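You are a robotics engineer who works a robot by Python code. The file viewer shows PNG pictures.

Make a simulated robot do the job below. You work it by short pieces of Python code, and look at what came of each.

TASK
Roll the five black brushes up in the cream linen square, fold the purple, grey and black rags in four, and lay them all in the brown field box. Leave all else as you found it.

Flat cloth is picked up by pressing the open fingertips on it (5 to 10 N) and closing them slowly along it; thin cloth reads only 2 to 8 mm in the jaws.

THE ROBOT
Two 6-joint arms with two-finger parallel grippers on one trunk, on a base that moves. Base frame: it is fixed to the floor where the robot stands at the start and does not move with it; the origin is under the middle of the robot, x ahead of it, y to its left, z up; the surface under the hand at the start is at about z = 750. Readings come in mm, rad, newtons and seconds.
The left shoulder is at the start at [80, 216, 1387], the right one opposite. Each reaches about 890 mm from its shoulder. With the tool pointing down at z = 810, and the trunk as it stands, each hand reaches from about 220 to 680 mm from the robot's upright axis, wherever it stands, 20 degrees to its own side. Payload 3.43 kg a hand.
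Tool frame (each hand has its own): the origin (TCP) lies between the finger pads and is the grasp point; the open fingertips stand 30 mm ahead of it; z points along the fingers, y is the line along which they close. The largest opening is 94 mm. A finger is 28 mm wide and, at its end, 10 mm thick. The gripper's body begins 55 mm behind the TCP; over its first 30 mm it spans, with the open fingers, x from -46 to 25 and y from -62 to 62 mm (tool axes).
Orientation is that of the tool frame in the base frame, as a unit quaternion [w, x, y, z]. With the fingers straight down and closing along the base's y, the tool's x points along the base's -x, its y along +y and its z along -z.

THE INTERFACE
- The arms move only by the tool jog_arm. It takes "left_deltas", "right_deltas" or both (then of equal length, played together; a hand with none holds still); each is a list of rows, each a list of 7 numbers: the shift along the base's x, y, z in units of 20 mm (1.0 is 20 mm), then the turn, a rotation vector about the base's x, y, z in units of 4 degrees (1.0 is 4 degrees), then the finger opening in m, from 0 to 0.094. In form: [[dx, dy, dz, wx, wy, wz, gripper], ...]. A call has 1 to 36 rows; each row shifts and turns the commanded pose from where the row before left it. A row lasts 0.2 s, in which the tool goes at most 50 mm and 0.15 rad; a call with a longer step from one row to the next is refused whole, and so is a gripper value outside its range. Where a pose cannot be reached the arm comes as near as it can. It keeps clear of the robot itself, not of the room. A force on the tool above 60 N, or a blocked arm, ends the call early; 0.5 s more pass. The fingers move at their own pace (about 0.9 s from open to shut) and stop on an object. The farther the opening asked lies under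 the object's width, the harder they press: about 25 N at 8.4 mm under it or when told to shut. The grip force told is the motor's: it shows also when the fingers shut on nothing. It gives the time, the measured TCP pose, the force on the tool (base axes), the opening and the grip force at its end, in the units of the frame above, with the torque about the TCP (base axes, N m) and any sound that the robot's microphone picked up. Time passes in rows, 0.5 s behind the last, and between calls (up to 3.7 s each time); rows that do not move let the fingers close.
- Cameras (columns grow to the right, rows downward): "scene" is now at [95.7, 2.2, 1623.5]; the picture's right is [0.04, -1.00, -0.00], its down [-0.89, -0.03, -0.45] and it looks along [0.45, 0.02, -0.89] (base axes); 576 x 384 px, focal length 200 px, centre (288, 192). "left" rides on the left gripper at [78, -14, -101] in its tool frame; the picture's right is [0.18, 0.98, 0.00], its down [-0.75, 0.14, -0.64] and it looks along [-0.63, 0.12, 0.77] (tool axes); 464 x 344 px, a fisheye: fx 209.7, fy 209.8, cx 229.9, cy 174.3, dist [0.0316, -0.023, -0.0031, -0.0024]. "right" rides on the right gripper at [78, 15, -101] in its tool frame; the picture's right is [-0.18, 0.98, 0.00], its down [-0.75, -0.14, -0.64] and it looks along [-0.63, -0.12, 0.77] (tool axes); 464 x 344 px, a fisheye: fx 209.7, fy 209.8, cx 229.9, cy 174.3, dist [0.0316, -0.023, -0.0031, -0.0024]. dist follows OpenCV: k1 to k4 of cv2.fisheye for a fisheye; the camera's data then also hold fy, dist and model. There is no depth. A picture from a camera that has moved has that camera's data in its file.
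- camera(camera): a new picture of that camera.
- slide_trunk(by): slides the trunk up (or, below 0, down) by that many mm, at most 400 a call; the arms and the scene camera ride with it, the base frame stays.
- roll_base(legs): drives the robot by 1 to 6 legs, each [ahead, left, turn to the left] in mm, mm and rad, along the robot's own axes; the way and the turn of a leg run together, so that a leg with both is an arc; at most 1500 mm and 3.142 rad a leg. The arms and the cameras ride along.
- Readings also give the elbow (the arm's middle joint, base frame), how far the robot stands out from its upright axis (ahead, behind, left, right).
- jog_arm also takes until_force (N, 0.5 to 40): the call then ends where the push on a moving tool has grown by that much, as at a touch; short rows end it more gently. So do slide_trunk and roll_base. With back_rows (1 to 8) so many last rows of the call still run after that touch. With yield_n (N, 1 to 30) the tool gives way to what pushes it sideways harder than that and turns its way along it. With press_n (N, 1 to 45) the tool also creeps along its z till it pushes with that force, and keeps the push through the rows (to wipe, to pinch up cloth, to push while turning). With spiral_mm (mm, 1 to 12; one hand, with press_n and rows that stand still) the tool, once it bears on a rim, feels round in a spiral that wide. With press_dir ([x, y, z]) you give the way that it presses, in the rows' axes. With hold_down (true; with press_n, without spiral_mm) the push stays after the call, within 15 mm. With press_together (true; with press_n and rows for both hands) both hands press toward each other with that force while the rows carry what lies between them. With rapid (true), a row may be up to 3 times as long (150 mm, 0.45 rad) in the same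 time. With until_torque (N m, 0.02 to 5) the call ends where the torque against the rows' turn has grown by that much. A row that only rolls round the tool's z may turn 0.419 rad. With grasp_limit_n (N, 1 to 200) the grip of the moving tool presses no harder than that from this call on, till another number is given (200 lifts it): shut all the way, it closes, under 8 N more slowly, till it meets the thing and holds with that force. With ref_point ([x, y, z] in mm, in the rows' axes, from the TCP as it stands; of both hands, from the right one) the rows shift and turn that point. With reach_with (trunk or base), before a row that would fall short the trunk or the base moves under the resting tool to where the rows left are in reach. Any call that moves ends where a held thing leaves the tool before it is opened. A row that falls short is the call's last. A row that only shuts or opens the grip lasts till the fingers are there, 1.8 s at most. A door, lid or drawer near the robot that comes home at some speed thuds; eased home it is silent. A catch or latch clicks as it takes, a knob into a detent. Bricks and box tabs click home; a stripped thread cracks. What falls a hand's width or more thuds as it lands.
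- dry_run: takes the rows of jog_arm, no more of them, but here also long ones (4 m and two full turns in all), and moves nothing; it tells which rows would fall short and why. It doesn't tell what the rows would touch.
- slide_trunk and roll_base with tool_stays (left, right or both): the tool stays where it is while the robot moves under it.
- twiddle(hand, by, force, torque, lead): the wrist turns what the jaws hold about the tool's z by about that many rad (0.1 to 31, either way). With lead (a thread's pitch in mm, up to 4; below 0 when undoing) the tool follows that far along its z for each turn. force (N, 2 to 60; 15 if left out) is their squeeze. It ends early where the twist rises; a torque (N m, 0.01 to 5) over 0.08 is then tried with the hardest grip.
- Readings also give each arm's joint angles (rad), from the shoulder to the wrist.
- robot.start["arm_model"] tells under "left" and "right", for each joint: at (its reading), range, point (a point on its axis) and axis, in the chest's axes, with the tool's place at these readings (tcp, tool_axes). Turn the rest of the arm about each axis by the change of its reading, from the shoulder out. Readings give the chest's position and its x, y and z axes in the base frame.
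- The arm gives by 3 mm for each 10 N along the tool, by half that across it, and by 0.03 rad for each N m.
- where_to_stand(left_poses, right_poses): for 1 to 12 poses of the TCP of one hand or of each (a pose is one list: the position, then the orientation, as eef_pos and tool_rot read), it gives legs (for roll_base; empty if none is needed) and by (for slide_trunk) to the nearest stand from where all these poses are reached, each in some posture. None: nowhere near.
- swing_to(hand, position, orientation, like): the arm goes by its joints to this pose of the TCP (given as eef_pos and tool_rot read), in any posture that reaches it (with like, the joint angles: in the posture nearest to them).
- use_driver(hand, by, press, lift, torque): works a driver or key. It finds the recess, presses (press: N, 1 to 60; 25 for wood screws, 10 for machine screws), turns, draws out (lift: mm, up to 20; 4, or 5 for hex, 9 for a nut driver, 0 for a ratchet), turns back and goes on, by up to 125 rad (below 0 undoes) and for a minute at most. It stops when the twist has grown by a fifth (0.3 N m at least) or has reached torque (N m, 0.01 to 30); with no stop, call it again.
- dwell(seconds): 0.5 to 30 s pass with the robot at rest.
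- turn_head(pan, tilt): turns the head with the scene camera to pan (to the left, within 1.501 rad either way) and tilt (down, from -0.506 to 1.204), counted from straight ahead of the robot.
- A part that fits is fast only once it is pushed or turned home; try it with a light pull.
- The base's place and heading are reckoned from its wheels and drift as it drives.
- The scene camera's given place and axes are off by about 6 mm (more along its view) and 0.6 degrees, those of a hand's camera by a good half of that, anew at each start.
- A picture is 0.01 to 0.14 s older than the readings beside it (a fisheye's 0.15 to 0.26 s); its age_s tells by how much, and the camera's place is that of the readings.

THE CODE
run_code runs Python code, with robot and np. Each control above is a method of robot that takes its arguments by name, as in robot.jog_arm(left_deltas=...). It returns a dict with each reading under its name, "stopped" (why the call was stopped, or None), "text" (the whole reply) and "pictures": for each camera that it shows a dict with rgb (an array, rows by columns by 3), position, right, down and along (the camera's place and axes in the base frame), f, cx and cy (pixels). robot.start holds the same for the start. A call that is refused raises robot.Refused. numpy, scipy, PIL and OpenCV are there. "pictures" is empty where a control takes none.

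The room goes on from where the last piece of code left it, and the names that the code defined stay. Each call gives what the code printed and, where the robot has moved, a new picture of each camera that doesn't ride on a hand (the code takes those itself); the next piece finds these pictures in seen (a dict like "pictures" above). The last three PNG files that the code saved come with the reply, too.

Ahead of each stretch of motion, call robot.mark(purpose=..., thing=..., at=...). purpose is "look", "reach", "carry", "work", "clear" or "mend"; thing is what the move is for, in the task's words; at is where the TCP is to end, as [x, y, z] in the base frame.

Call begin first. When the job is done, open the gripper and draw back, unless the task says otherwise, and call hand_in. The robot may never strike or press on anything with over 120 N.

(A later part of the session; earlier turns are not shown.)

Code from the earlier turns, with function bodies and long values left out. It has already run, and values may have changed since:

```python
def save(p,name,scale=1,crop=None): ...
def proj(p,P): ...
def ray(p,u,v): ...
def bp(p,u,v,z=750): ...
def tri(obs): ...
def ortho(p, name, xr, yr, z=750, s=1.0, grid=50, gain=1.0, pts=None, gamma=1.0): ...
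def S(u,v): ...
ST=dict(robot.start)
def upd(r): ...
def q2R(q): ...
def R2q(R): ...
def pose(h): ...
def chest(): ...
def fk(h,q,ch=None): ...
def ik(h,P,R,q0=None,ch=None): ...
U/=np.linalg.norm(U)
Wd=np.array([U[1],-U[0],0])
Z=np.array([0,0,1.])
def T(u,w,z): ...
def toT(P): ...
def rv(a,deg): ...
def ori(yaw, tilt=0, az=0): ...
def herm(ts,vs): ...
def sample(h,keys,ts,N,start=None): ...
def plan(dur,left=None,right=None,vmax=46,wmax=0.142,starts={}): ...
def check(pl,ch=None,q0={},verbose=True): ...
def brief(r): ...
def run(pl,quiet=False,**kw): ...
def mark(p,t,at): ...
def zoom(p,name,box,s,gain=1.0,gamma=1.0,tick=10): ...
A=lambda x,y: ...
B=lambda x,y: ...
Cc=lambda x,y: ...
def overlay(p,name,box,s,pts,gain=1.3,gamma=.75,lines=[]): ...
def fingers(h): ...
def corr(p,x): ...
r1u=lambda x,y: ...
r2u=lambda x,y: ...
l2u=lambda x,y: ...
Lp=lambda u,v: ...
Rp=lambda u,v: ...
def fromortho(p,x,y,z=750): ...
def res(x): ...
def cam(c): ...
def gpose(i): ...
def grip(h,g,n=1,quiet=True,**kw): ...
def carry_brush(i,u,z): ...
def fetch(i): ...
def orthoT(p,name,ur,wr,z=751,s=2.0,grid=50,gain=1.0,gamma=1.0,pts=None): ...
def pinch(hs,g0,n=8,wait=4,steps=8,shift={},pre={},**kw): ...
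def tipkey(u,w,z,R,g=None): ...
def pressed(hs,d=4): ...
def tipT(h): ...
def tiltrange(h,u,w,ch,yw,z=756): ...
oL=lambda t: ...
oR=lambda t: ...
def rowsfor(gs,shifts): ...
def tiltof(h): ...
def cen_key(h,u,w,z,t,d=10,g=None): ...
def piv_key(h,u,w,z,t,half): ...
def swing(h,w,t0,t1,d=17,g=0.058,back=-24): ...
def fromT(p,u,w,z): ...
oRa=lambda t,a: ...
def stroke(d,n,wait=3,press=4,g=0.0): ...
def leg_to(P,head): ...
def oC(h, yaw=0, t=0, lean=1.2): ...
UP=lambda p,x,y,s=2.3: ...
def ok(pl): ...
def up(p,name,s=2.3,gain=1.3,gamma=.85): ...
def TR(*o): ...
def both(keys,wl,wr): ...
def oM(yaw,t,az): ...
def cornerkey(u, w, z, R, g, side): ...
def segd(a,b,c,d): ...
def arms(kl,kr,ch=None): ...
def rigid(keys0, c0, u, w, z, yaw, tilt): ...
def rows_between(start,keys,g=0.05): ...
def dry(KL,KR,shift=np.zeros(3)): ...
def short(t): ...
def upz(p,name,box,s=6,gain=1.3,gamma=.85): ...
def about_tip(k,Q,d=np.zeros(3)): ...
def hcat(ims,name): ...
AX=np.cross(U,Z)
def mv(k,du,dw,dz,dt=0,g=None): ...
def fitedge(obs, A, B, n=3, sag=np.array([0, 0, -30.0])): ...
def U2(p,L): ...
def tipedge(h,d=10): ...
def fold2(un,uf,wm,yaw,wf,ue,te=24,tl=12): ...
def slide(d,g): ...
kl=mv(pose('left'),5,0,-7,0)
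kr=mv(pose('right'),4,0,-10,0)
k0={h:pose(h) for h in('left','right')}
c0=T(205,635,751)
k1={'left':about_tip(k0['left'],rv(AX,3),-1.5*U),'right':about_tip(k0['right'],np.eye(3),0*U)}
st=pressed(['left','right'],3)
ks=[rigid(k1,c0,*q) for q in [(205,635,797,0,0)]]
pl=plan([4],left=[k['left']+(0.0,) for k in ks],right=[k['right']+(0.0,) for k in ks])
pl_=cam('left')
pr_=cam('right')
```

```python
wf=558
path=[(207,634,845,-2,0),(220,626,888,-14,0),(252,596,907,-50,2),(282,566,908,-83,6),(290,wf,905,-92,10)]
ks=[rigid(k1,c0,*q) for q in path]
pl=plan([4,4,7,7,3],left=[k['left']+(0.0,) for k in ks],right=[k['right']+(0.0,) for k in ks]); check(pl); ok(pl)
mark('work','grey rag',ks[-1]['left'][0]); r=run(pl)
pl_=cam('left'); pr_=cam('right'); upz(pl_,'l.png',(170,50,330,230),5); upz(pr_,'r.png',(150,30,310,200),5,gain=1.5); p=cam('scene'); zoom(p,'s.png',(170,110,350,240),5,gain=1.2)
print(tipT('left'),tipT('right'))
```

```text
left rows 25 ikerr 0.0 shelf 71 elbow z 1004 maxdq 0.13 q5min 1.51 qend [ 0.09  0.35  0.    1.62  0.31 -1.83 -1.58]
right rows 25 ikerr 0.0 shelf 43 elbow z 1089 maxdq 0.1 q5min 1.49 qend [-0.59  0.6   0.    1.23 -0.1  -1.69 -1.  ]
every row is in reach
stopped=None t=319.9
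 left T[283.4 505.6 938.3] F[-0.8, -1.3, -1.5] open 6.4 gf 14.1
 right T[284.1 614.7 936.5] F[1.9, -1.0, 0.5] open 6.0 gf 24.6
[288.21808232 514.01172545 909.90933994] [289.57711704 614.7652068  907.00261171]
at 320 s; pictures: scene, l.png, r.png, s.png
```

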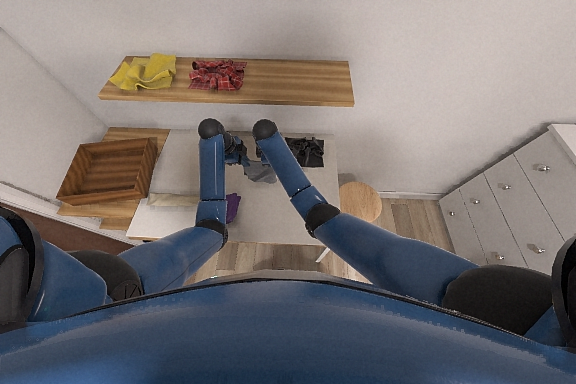

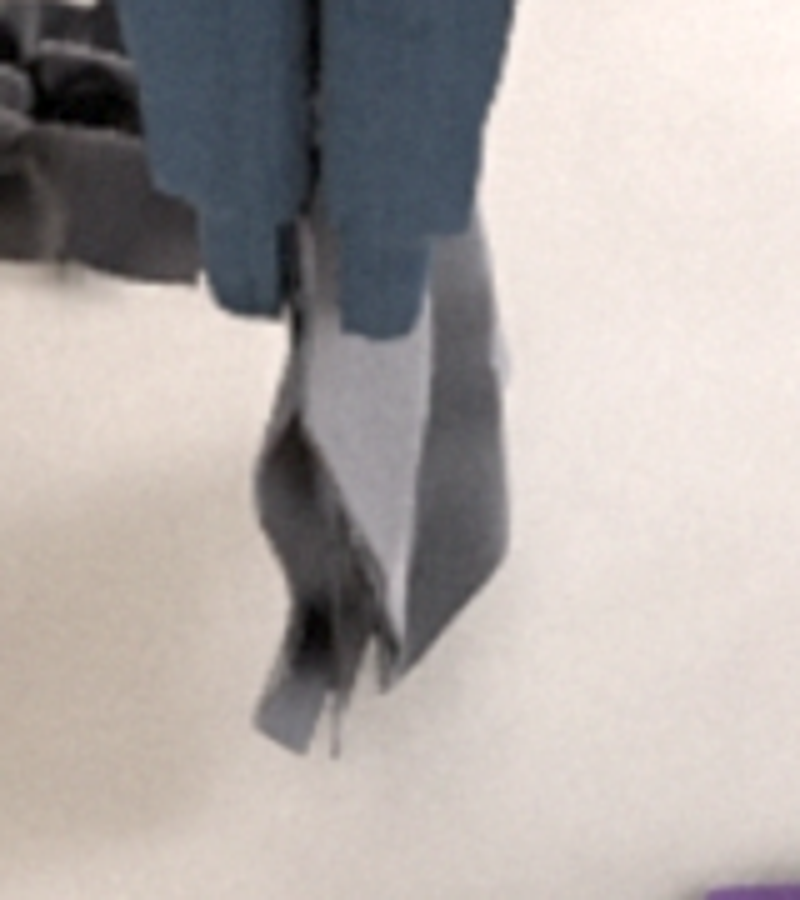

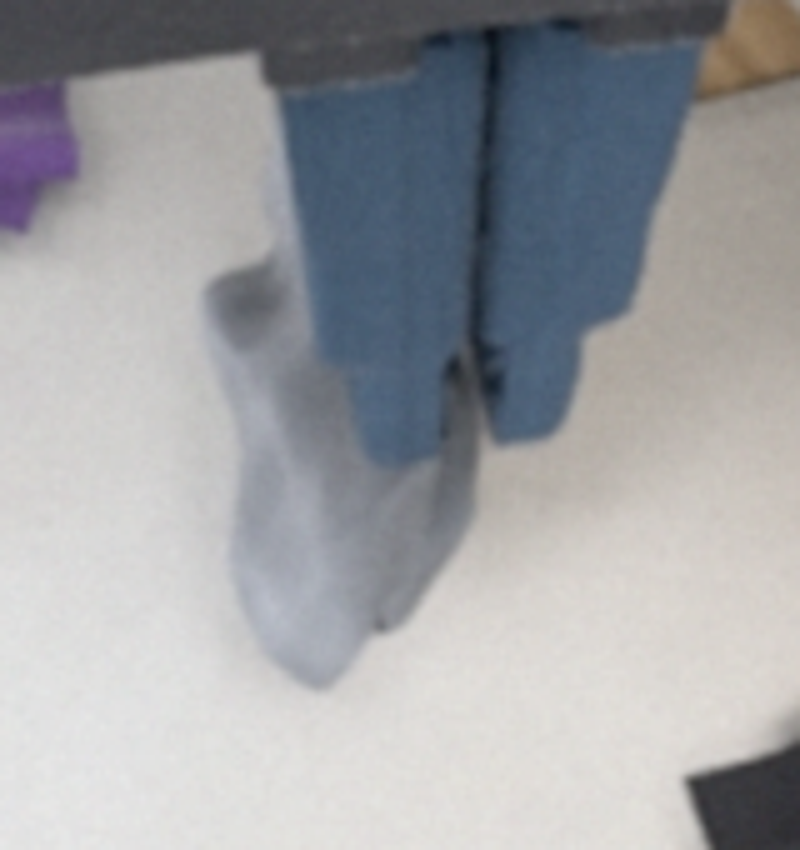

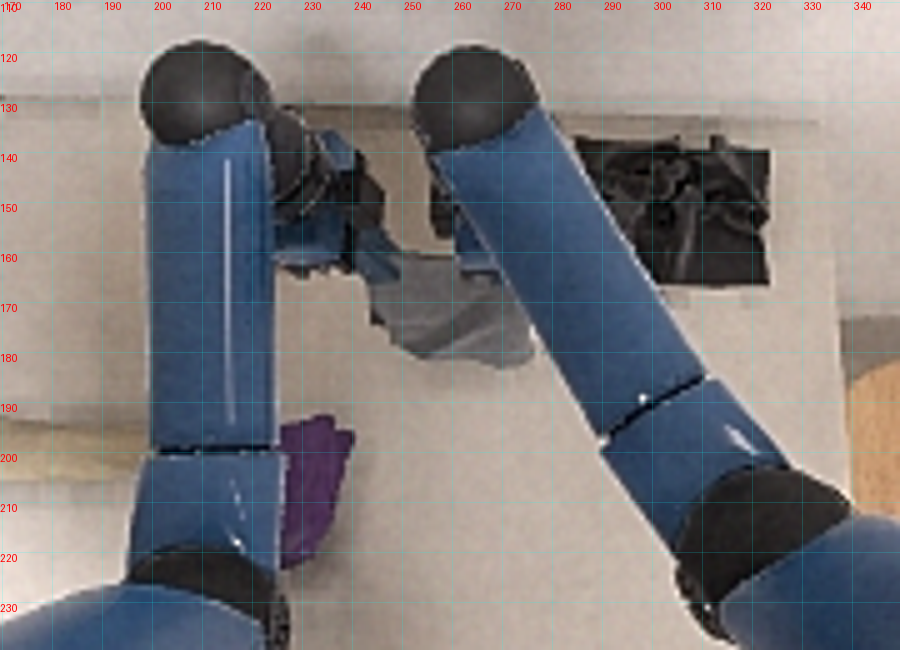

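```python
path=[(272,560,879,-92,19),(230,562,868,-92,23),(192,563,844,-92,24),(158,563,805,-92,24),(132,563,775,-92,24),(110,563,766,-92,23)]
ks=[rigid(k1,c0,*q) for q in path]
pl=plan([3.5,4,4,4,3.5,3.5],left=[k['left']+(0.0,) for k in ks],right=[k['right']+(0.0,) for k in ks]); check(pl); ok(pl)
mark('work','grey rag',ks[-1]['left'][0]); r=run(pl)
pl_=cam('left'); pr_=cam('right'); up(pl_,'l.png'); up(pr_,'r.png',gain=1.5); p=cam('scene')
a=orthoT(pl_,None,(60,280),(440,660),z=755,s=2.4,gain=1.3); b=orthoT(pr_,None,(60,280),(440,660),z=755,s=2.4,gain=1.4); c=orthoT(p,None,(60,280),(440,660),z=757,s=2.4,gain=1.4); hcat([a,c,b],'o.png')
```

```text
left rows 22 ikerr 0.0 shelf 72 elbow z 1003 maxdq 0.07 q5min 1.25 qend [ 0.15 -0.33  0.    1.91  0.36 -1.25 -1.83]
right rows 22 ikerr 0.0 shelf 76 elbow z 1008 maxdq 0.06 q5min 1.36 qend [-0.92  0.06  0.    1.55 -0.33 -1.37 -0.62]
every row is in reach
stopped=None t=325.4
 left T[ 96.4 510.3 796.3] F[1.1, -0.1, -1.1] open 6.4 gf 14.6
 right T[ 96.  620.6 795.1] F[0.7, -1.1, 1.4] open 6.0 gf 24.8
at 326 s; pictures: scene, l.png, r.png, o.png
```

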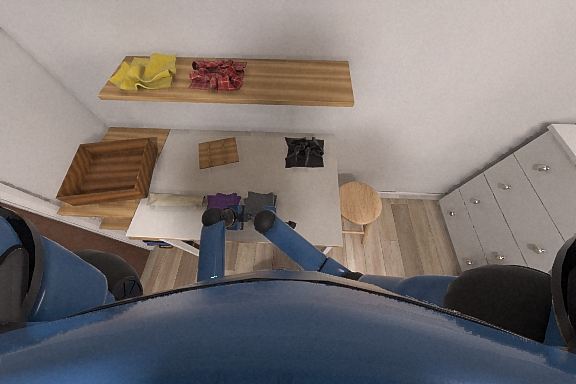

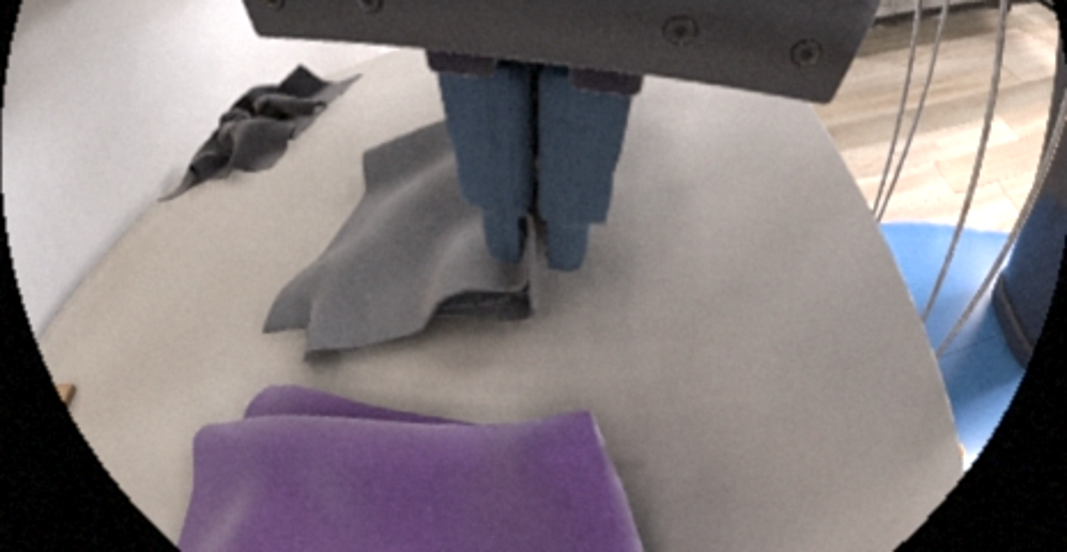

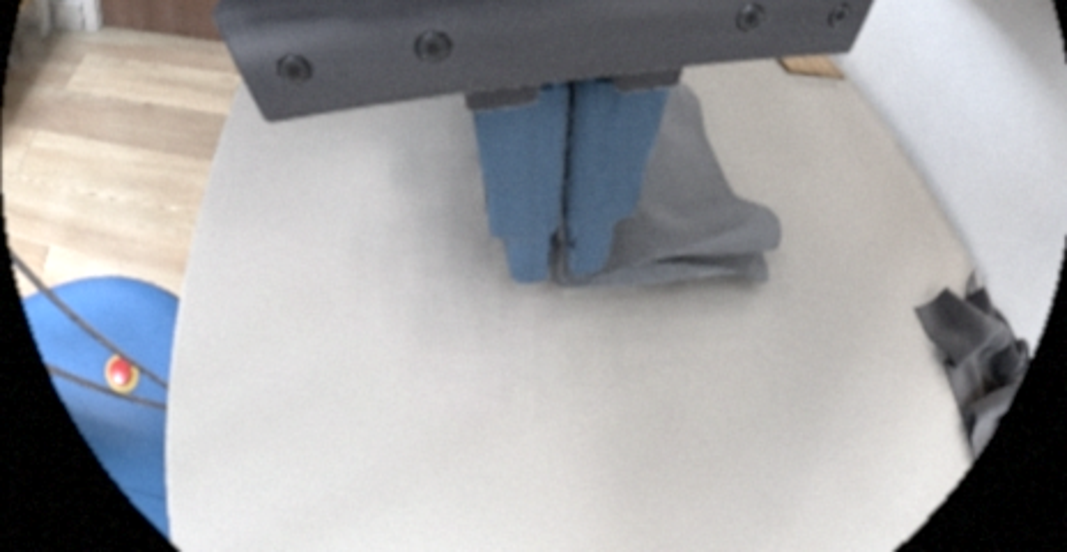

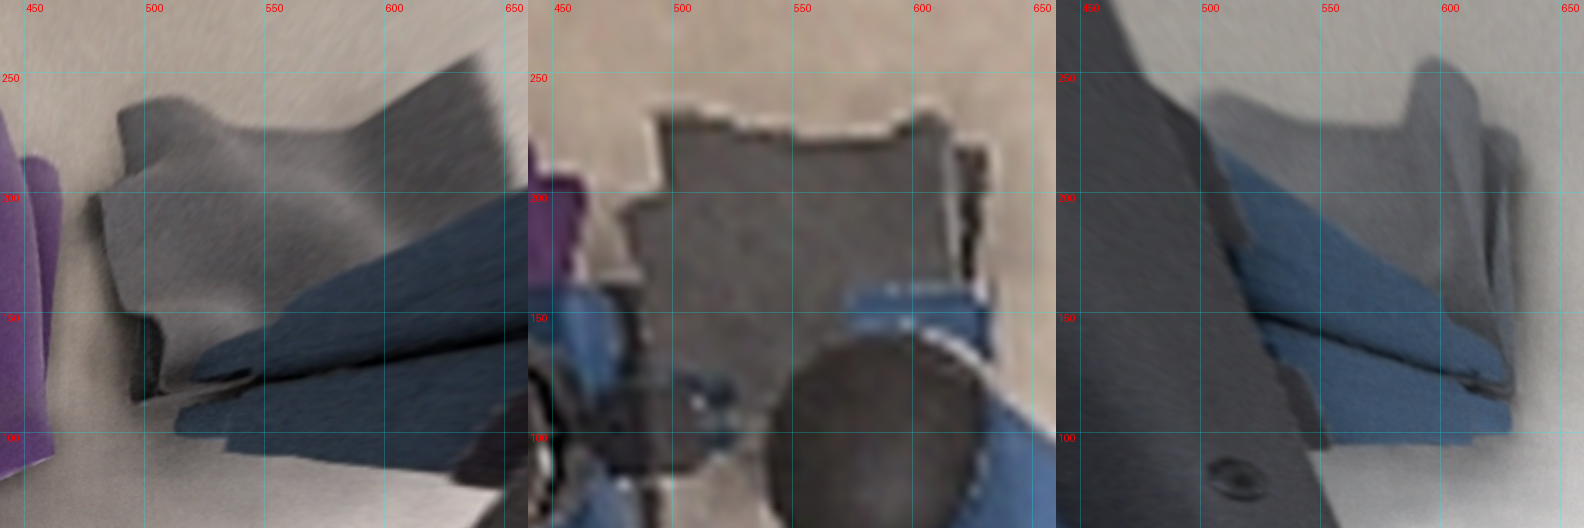

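```python
kl=pose('left'); kr=pose('right')
KL=[mv(kl,-5,0,2,3,0.016),mv(kl,-12,0,8,4,0.032),mv(kl,-24,0,32,2,0.04),mv(kl,-15,10,85,-8,0.044)]
KR=[mv(kr,-3,0,2,-1,0.016),mv(kr,-8,0,8,-2,0.032),mv(kr,-17,4,32,-6,0.04),mv(kr,-5,45,85,-12,0.044)]
pl=plan([3,3,3,4],left=KL,right=KR); ok(pl)
mark('clear','grey rag',KL[-1][0]); r=run(pl)
pl_=cam('left'); pr_=cam('right'); up(pl_,'l.png'); up(pr_,'r.png',gain=1.5); p=cam('scene')
a=orthoT(pl_,None,(40,280),(440,660),z=757,s=2.4,gain=1.3); b=orthoT(pr_,None,(40,280),(440,660),z=757,s=2.4,gain=1.4); c=orthoT(p,None,(40,280),(440,660),z=757,s=2.4,gain=1.4); hcat([a,c,b],'o.png')
```

```text
every row is in reach
stopped=None t=333.4
 left T[ 85.7 519.8 882.6] F[-0.1, 0.1, -3.7] open 44.4 gf 0.1
 right T[ 97.5 665.6 882.1] F[-0.6, -0.7, -1.7] open 43.9 gf 0.1
at 333 s; pictures: scene, l.png, r.png, o.png
```

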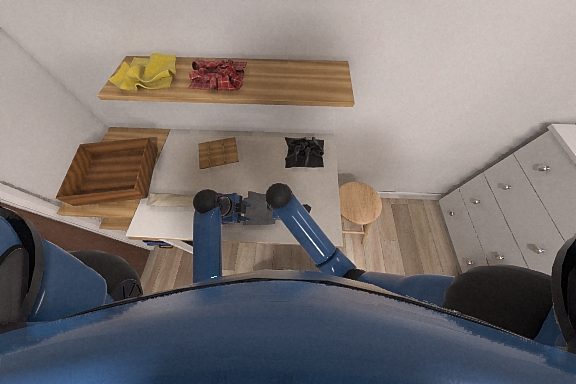

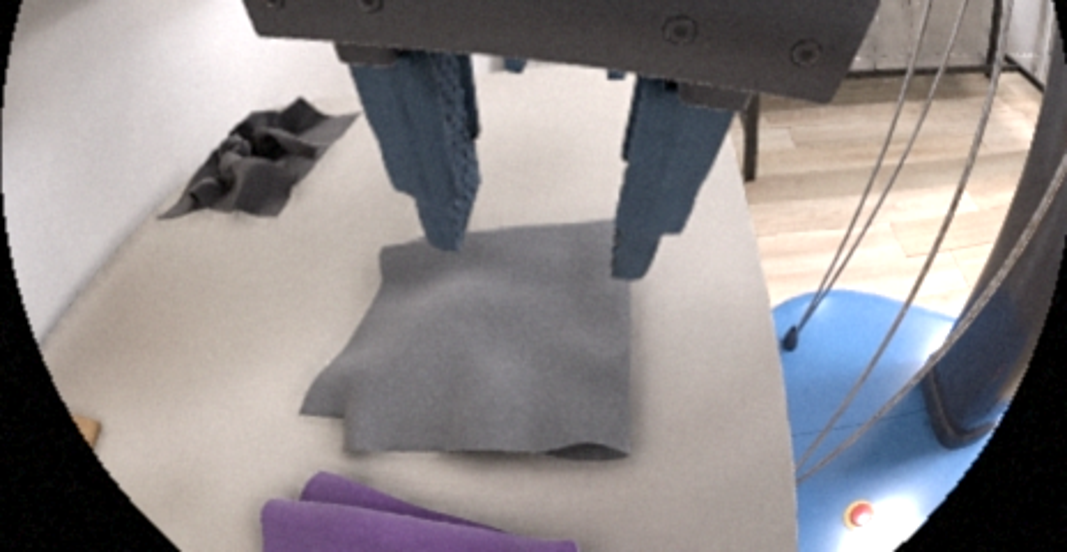

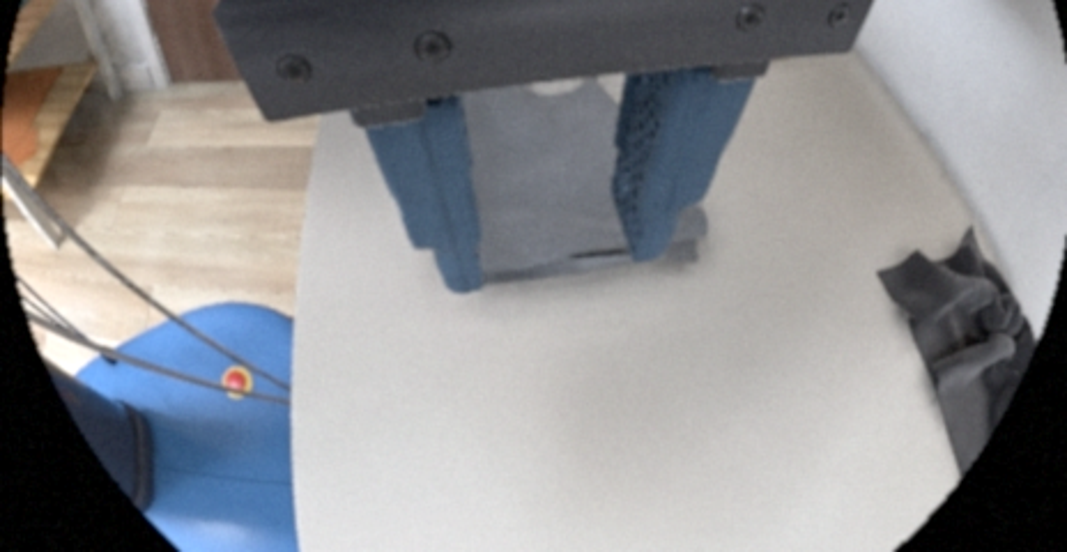

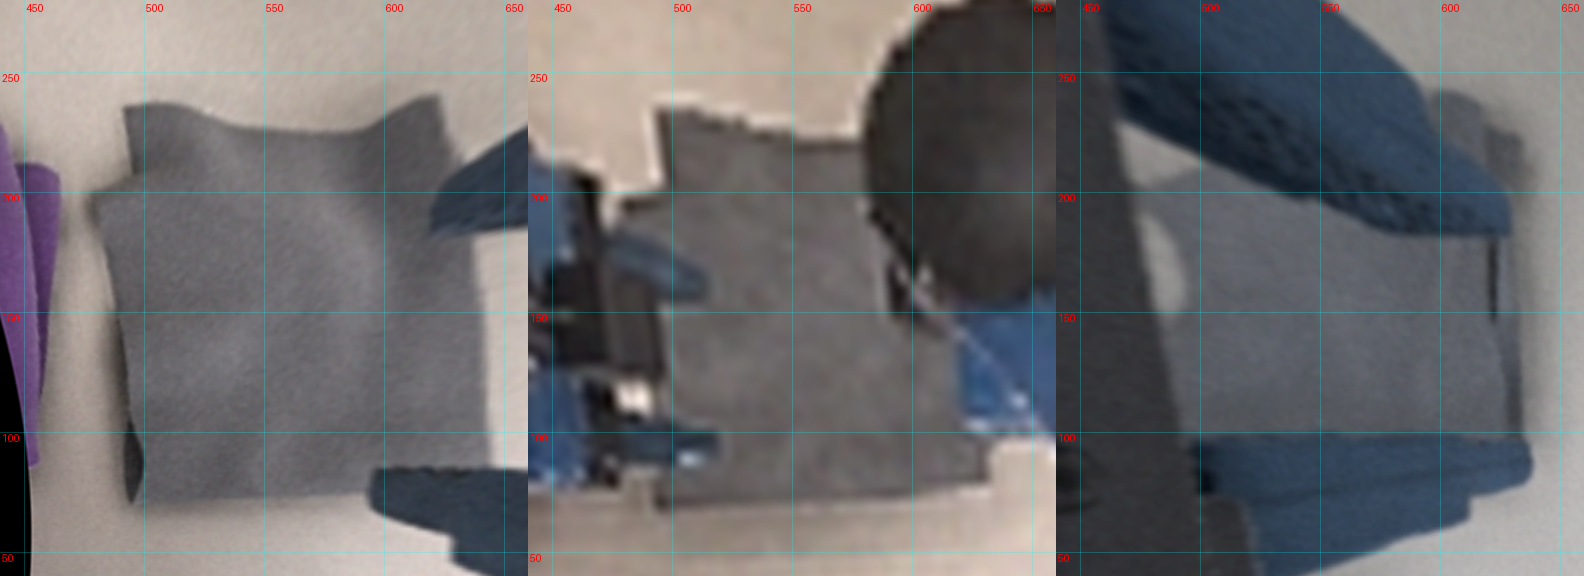

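```python
for tl in (0,8):
  for dz in (-60,-90,-120,-150):
    KL=[tipkey(250,610,830,oM(-45,10,20),.044),tipkey(385,676,800,oC('left',0,tl+4,1.2),.044),tipkey(388,680,749,oC('left',0,tl,1.2),.044)]
    KR=[tipkey(260,770,830,oM(45,5,0),.044),tipkey(397,840,800,oC('right',0,tl+4,1.2),.044),tipkey(399,837,749,oC('right',0,tl,1.2),.044)]
    print(tl,dz,short(dry(KL,KR,dz*Z)))
orthoT(p,'o1.png',(340,620),(620,900),z=753,s=3.0,gain=2.2,gamma=.8)
```

```text
0 -60 left hand would fall short: row 3 (row 3: the arm is stretched; short by 29.0 mm | right hand would fall short: row 3 (row 3: the arm is stretched; short by 16.0 mm
0 -90 left hand would fall short: row 3 (row 3: the arm is stretched; short by 12.0 mm
0 -120 right hand would fall short: row 1 (row 1: joint 5 at its end (1 is at the shoulder); short by 12.0 mm
0 -150 left hand would fall short: row 1, 2 (row 1: joint 5 at its end (1 is at the shoulder); short by 45.0 mm | right hand would fall short: row 1, 2 (row 1: joint 5 at its end (1 is at the shoulder); short by 82.0 mm
8 -60 every row is in reach
8 -90 every row is in reach
8 -120 right hand would fall short: row 1 (row 1: joint 5 at its end (1 is at the shoulder); short by 12.0 mm
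8 -150 left hand would fall short: row 1, 2 (row 1: joint 5 at its end (1 is at the shoulder); short by 45.0 mm | right hand would fall short: row 1, 2 (row 1: joint 5 at its end (1 is at the shoulder); short by 82.0 mm
at 333 s; pictures: scene, o1.png
```

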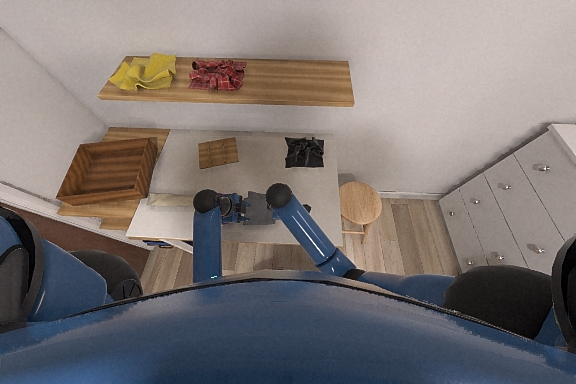

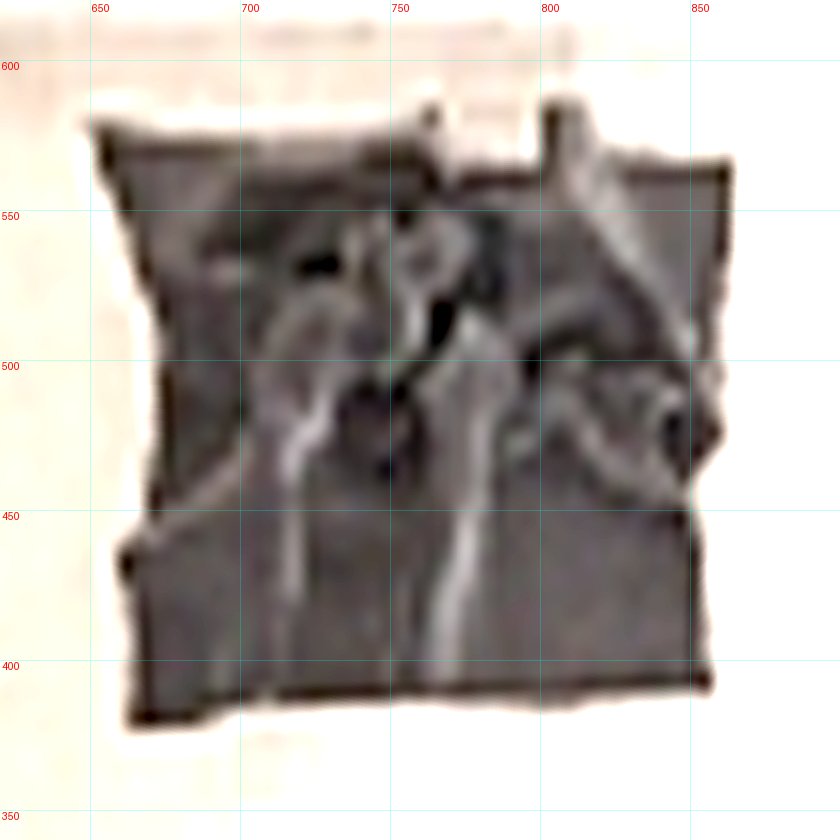

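```python
KL=[tipkey(190,590,885,oM(-45,12,20),.044),tipkey(310,668,912,oC('left',0,14,1.2),.044)]
KR=[tipkey(205,750,885,oM(45,10,0),.044),tipkey(320,842,912,oC('right',0,14,1.2),.044)]
KL2=[tipkey(310,668,802,oC('left',0,14,1.2),.044),tipkey(380,677,792,oC('left',0,2,1.2),.044),tipkey(388,680,749,oC('left',0,0,1.2),.044)]
KR2=[tipkey(320,842,802,oC('right',0,14,1.2),.044),tipkey(391,839,792,oC('right',0,2,1.2),.044),tipkey(399,837,749,oC('right',0,0,1.2),.044)]
t=dry(KL2,KR2,-110*Z); print(short(t)); assert 'every row' in t
pl=plan([8,8],left=KL,right=KR); check(pl); ok(pl)
mark('reach','black rag',KL2[1][0]); r=run(pl,quiet=True)
r=upd(robot.slide_trunk(by=-110)); print(chest()[0])
pl=plan([6],left=KL2[1:2],right=KR2[1:2]); check(pl); ok(pl); r=run(pl)
pl_=cam('left'); pr_=cam('right'); up(pl_,'l.png',gain=1.8); up(pr_,'r.png',gain=2.0)
a=orthoT(pl_,None,(340,500),(630,890),z=752,s=3,gain=1.8); b=orthoT(pr_,None,(340,500),(630,890),z=752,s=3,gain=2); hcat([a,b],'o.png')
```

```text
every row is in reach
left rows 17 ikerr 0.0 shelf 70 elbow z 1003 maxdq 0.18 q5min 1.66 qend [-0.36  0.44  0.    1.51 -0.07 -1.72  0.34]
right rows 17 ikerr 0.0 shelf 60 elbow z 1008 maxdq 0.08 q5min 1.73 qend [-0.15  0.4   0.    1.58 -0.02 -1.73  0.14]
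every row is in reach
[-115.4 -575.8 1257.7]
left rows 6 ikerr 0.0 shelf 51 elbow z 947 maxdq 0.18 q5min 1.6 qend [-0.3   0.84  0.    0.8   0.01 -1.6   0.3 ]
right rows 6 ikerr 0.0 shelf 50 elbow z 939 maxdq 0.17 q5min 1.65 qend [-0.13  0.78  0.    0.91  0.02 -1.65  0.13]
every row is in reach
stopped=None t=341.5
 left T[378.7 676.1 821.6] F[-0.3, 0.3, -2.6] open 44.4 gf 0.1
 right T[391.1 839.2 821.4] F[2.0, -1.2, -0.9] open 43.9 gf 0.0
at 342 s; pictures: scene, l.png, r.png, o.png
```

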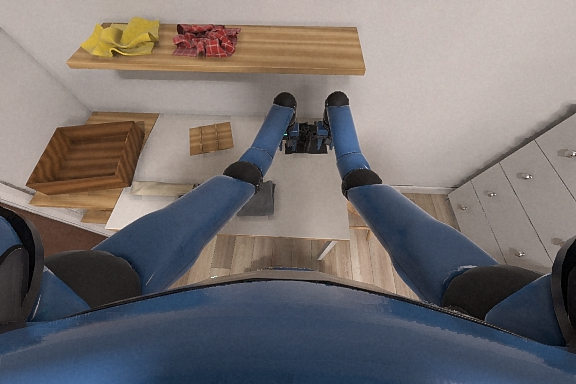

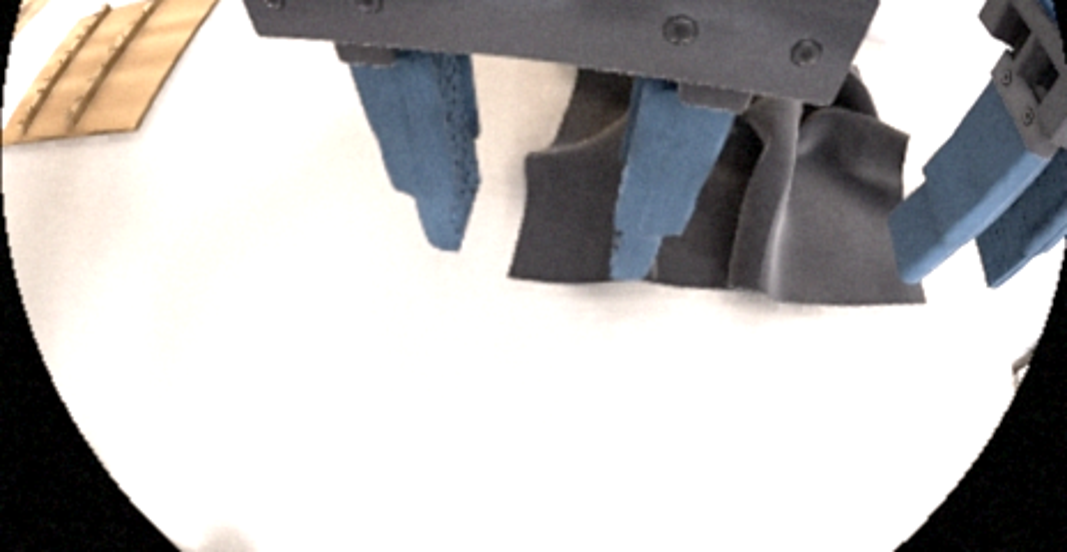

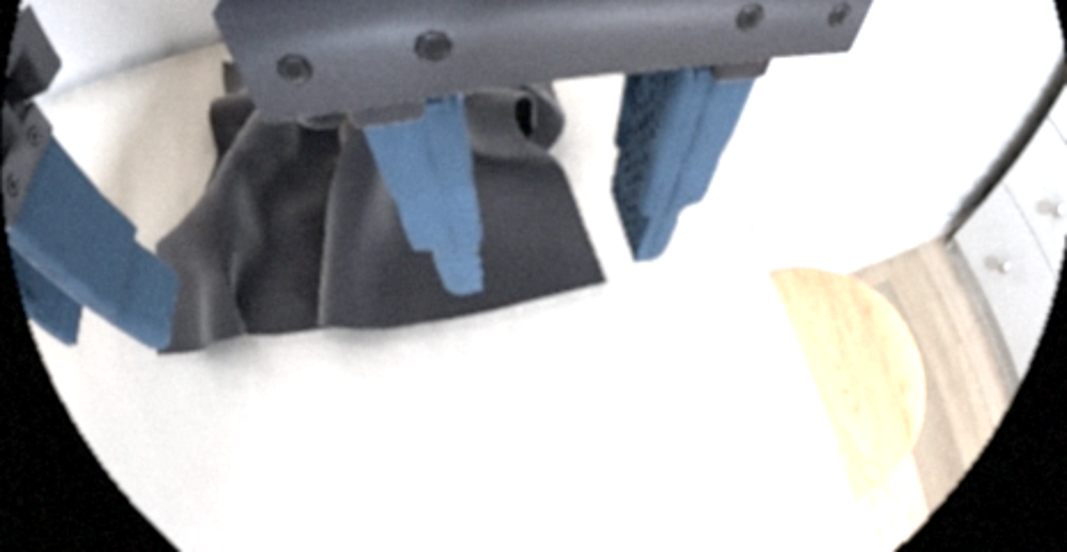

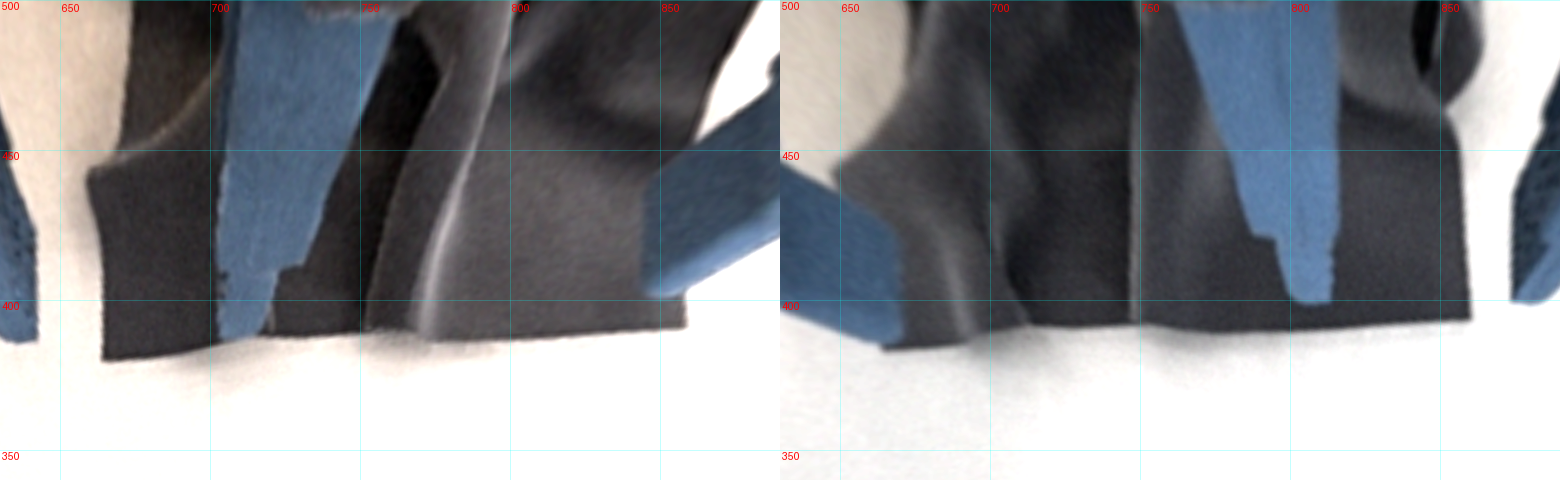

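```python
upz(pl_,'l.png',(210,50,360,145),7,gain=2.4,gamma=.8); upz(pr_,'r.png',(55,90,205,165),7,gain=2.8,gamma=.8)
```

```text
at 342 s; pictures: l.png, r.png
```

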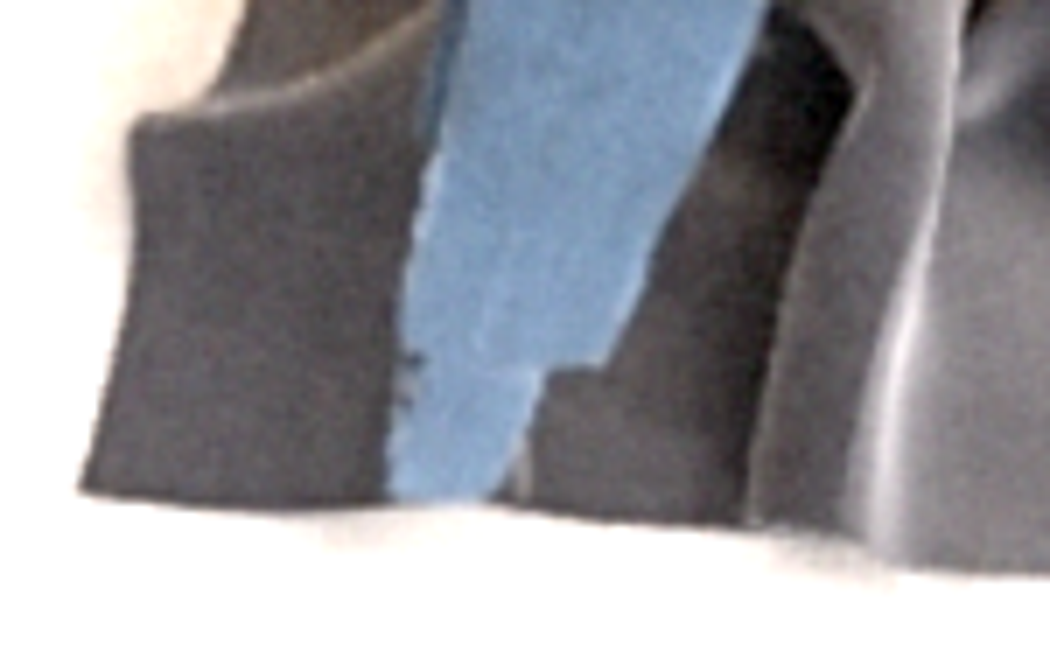

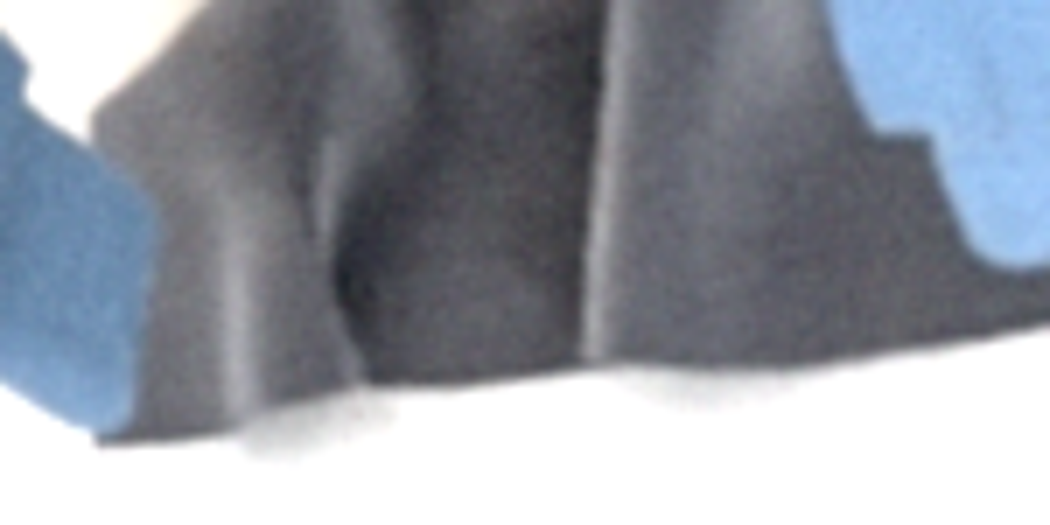

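```python
KL=[tipkey(388,678,772,oC('left',0,0,3.0),.036),tipkey(390,678.5,758,oC('left',0,0,3.0),.036)]
KR=[tipkey(399,841,772,oC('right',0,0,1.2),.044),tipkey(401,841,757,oC('right',0,0,1.2),.044)]
pl=plan([3,3],left=KL,right=KR); ok(pl)
mark('reach','black rag',KL[-1][0]); r=run(pl,quiet=True)
pl_=cam('left'); pr_=cam('right'); upz(pl_,'l.png',(160,40,330,170),6,gain=1.8); upz(pr_,'r.png',(150,40,320,170),6,gain=2)
print(tipT('left'),tipT('right'),ST['left_opening'])
```

```text
every row is in reach
[389.7721865  678.52314926 757.74428939] [400.45560522 841.10840068 756.50509496] 36.3
at 343 s; pictures: scene, l.png, r.png
```

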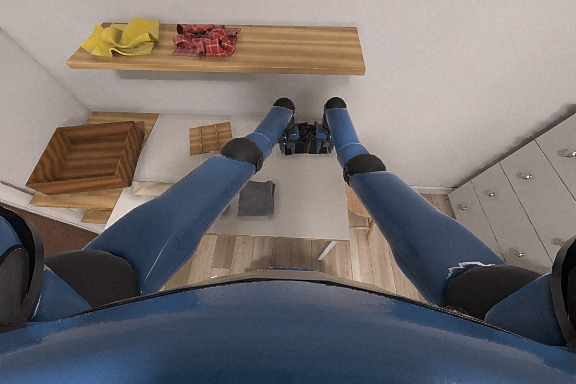

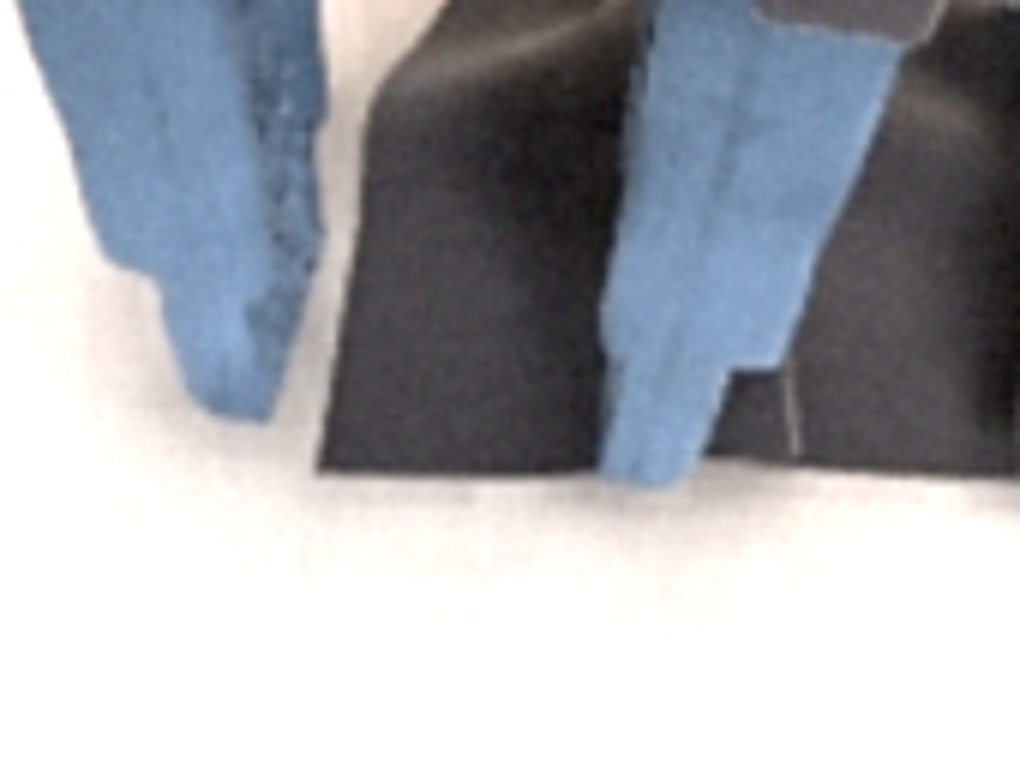

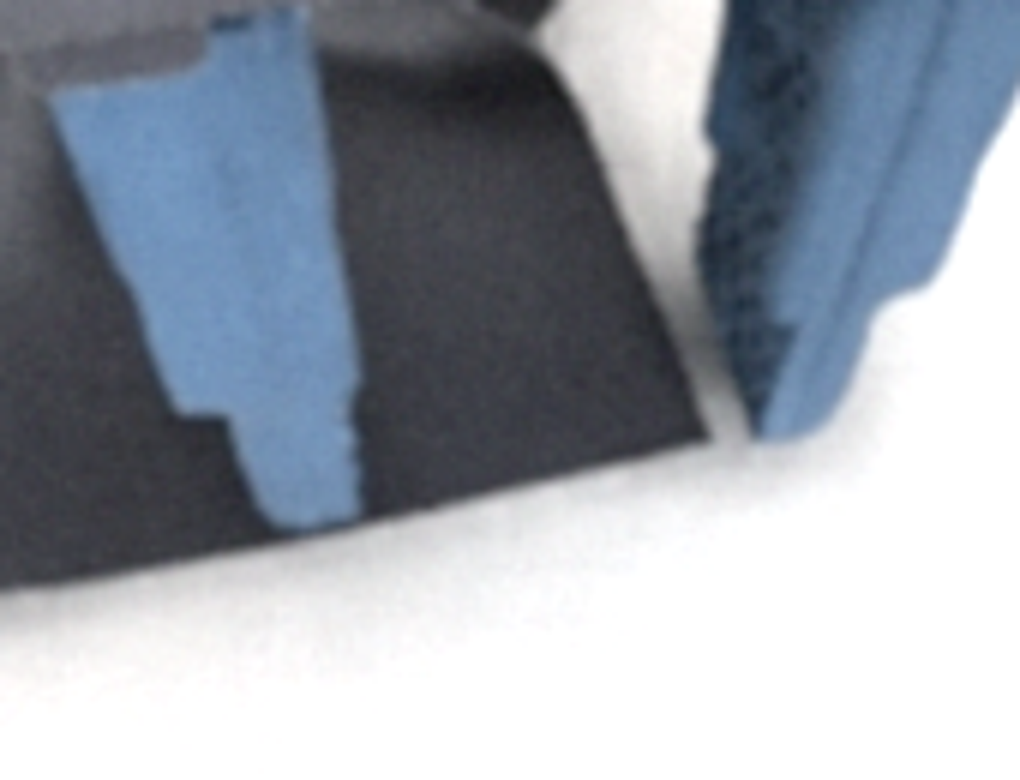

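```python
mark('work','black rag',pose('left')[0]-7*Z)
r=pinch(['left','right'],{'left':0.036,'right':0.044},n=7,wait=4,steps=7,pre={'right':-3*Z,'left':-3*Z+0.5*Wd})
pl_=cam('left'); pr_=cam('right'); upz(pl_,'l.png',(160,40,330,170),6,gain=1.8); upz(pr_,'r.png',(150,40,320,170),6,gain=2)
print(tipT('left'),tipT('right'))
```

```text
stopped=None t=343.9
 left T[389.3 677.7 781.4] F[3.0, 1.3, 2.3] open 36.3 gf 0.0
 right T[400.3 841.4 782.4] F[0.3, -0.5, 2.4] open 43.9 gf 0.1
[389.45476973 679.28811412 751.44374341] [400.41330482 840.81139786 752.40509496]
at 344 s; pictures: scene, l.png, r.png
```

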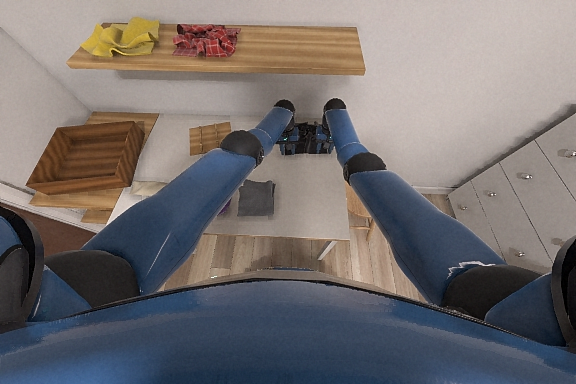

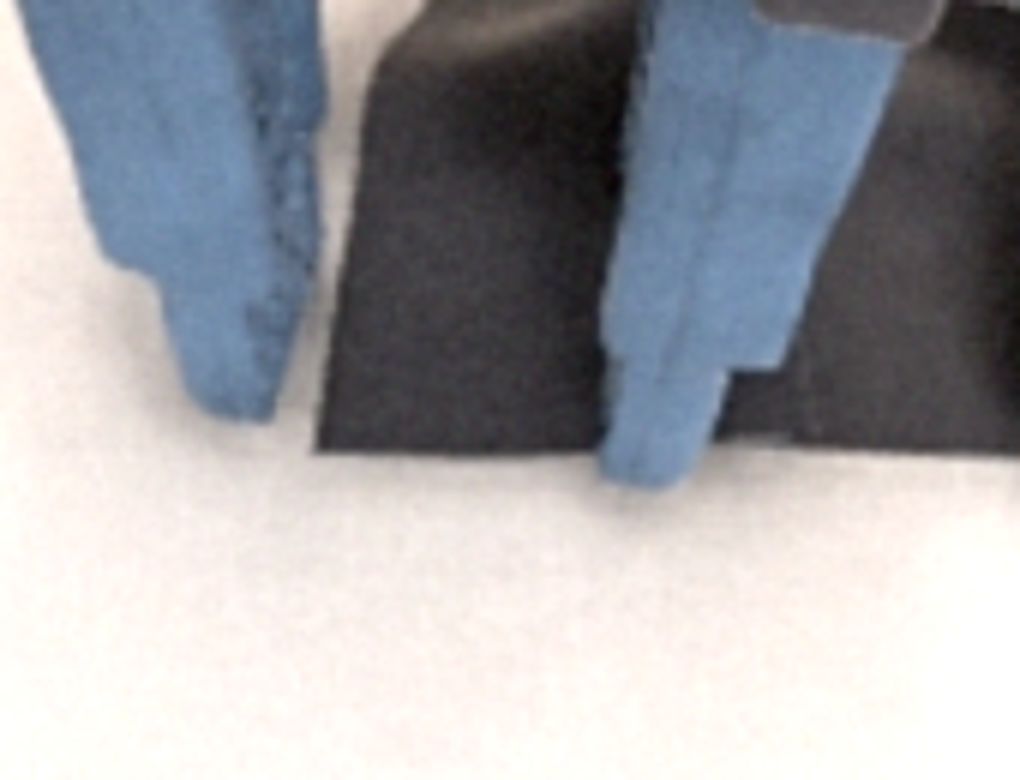

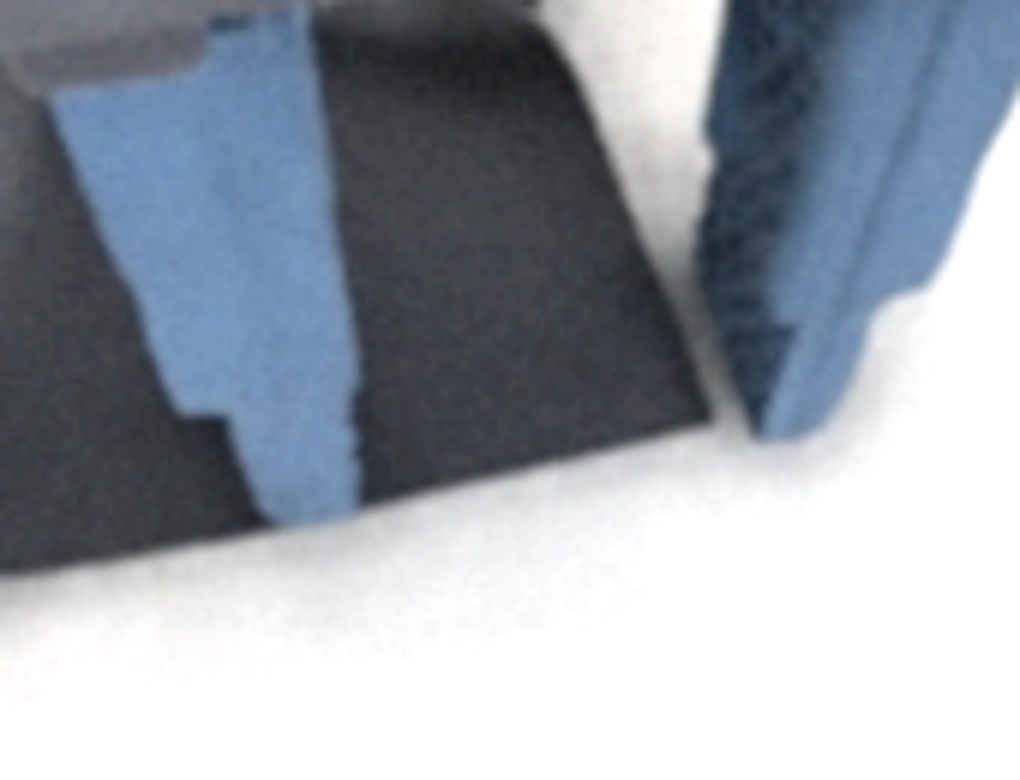

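```python
print(r['text']); print(ST['left_joint angles'],ST['right_joint angles'],chest()[0])
```

```text
clock: 343.9
left_eef_pos: [563.9, -645.8, 781.4]
left_tool_rot: [0.0, 0.072, 0.997, -0.027]
left_force: [3.0, 1.3, 2.3]
left_torque: [-0.06, 0.22, -0.03]
left_opening: 36.3
left_gripper_force: 0.0
left_joint angles: [-0.288, 1.051, 0.0, 0.239, 0.052, -1.272, 0.272]
left_elbow: [297.0, -512.0, 1110.0]
left hand out of reach, approached as far as the arm can: row 2 (row 2: the arm is stretched; short by 0.0 mm and 0.0 rad)
right_eef_pos: [551.7, -809.4, 782.4]
right_tool_rot: [0.002, 0.07, 0.998, 0.009]
right_force: [0.3, -0.5, 2.4]
right_torque: [0.11, 0.11, -0.1]
right_opening: 43.9
right_gripper_force: 0.1
right_joint angles: [-0.12, 0.895, 0.0, 0.56, 0.019, -1.452, 0.117]
right_elbow: [239.0, -807.0, 1060.0]
left joints allow a turn about the tool's z of: [0.349, 0.0]
right joints allow a turn about the tool's z of: [2.793, -3.142]
trunk travel left (down, up): [-589.0, 251.0]
robot x, y, heading: [-114.5, -571.8, -0.144]
stands out: [740.0, 370.0, 350.0, 360.0]
chest position: [-115.4, -575.7, 1257.8]
chest axes: [[0.99, -0.1412, 0.0], [0.1412, 0.99, 0.0], [0.0, 0.0, 1.0]]
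head pan, tilt: [0.035, 1.105]
[-0.288, 1.051, 0.0, 0.239, 0.052, -1.272, 0.272] [-0.12, 0.895, 0.0, 0.56, 0.019, -1.452, 0.117] [-115.4 -575.7 1257.8]
at 344 s; pictures: none, as the robot has not moved
```

```python
mark('reach','black rag',pose('left')[0])
r=upd(robot.slide_trunk(by=-25,tool_stays='both')); brief(r); print(chest()[0],tipT('left'),tipT('right'))
pl_=cam('left'); pr_=cam('right'); upz(pl_,'l.png',(160,40,330,170),6,gain=1.8); upz(pr_,'r.png',(150,40,320,170),6,gain=2)
```

```text
stopped=None t=346.1
 left T[389.7 678.  781.3] F[0.5, 1.7, 1.9] open 36.3 gf 0.1
 right T[400.2 841.5 782.4] F[-0.4, -1.0, 0.6] open 43.9 gf 0.0
[-115.5 -575.8 1234.4] [389.68590213 679.59049689 751.34081102] [400.32840401 840.92449893 752.40509496]
at 346 s; pictures: scene, l.png, r.png
```

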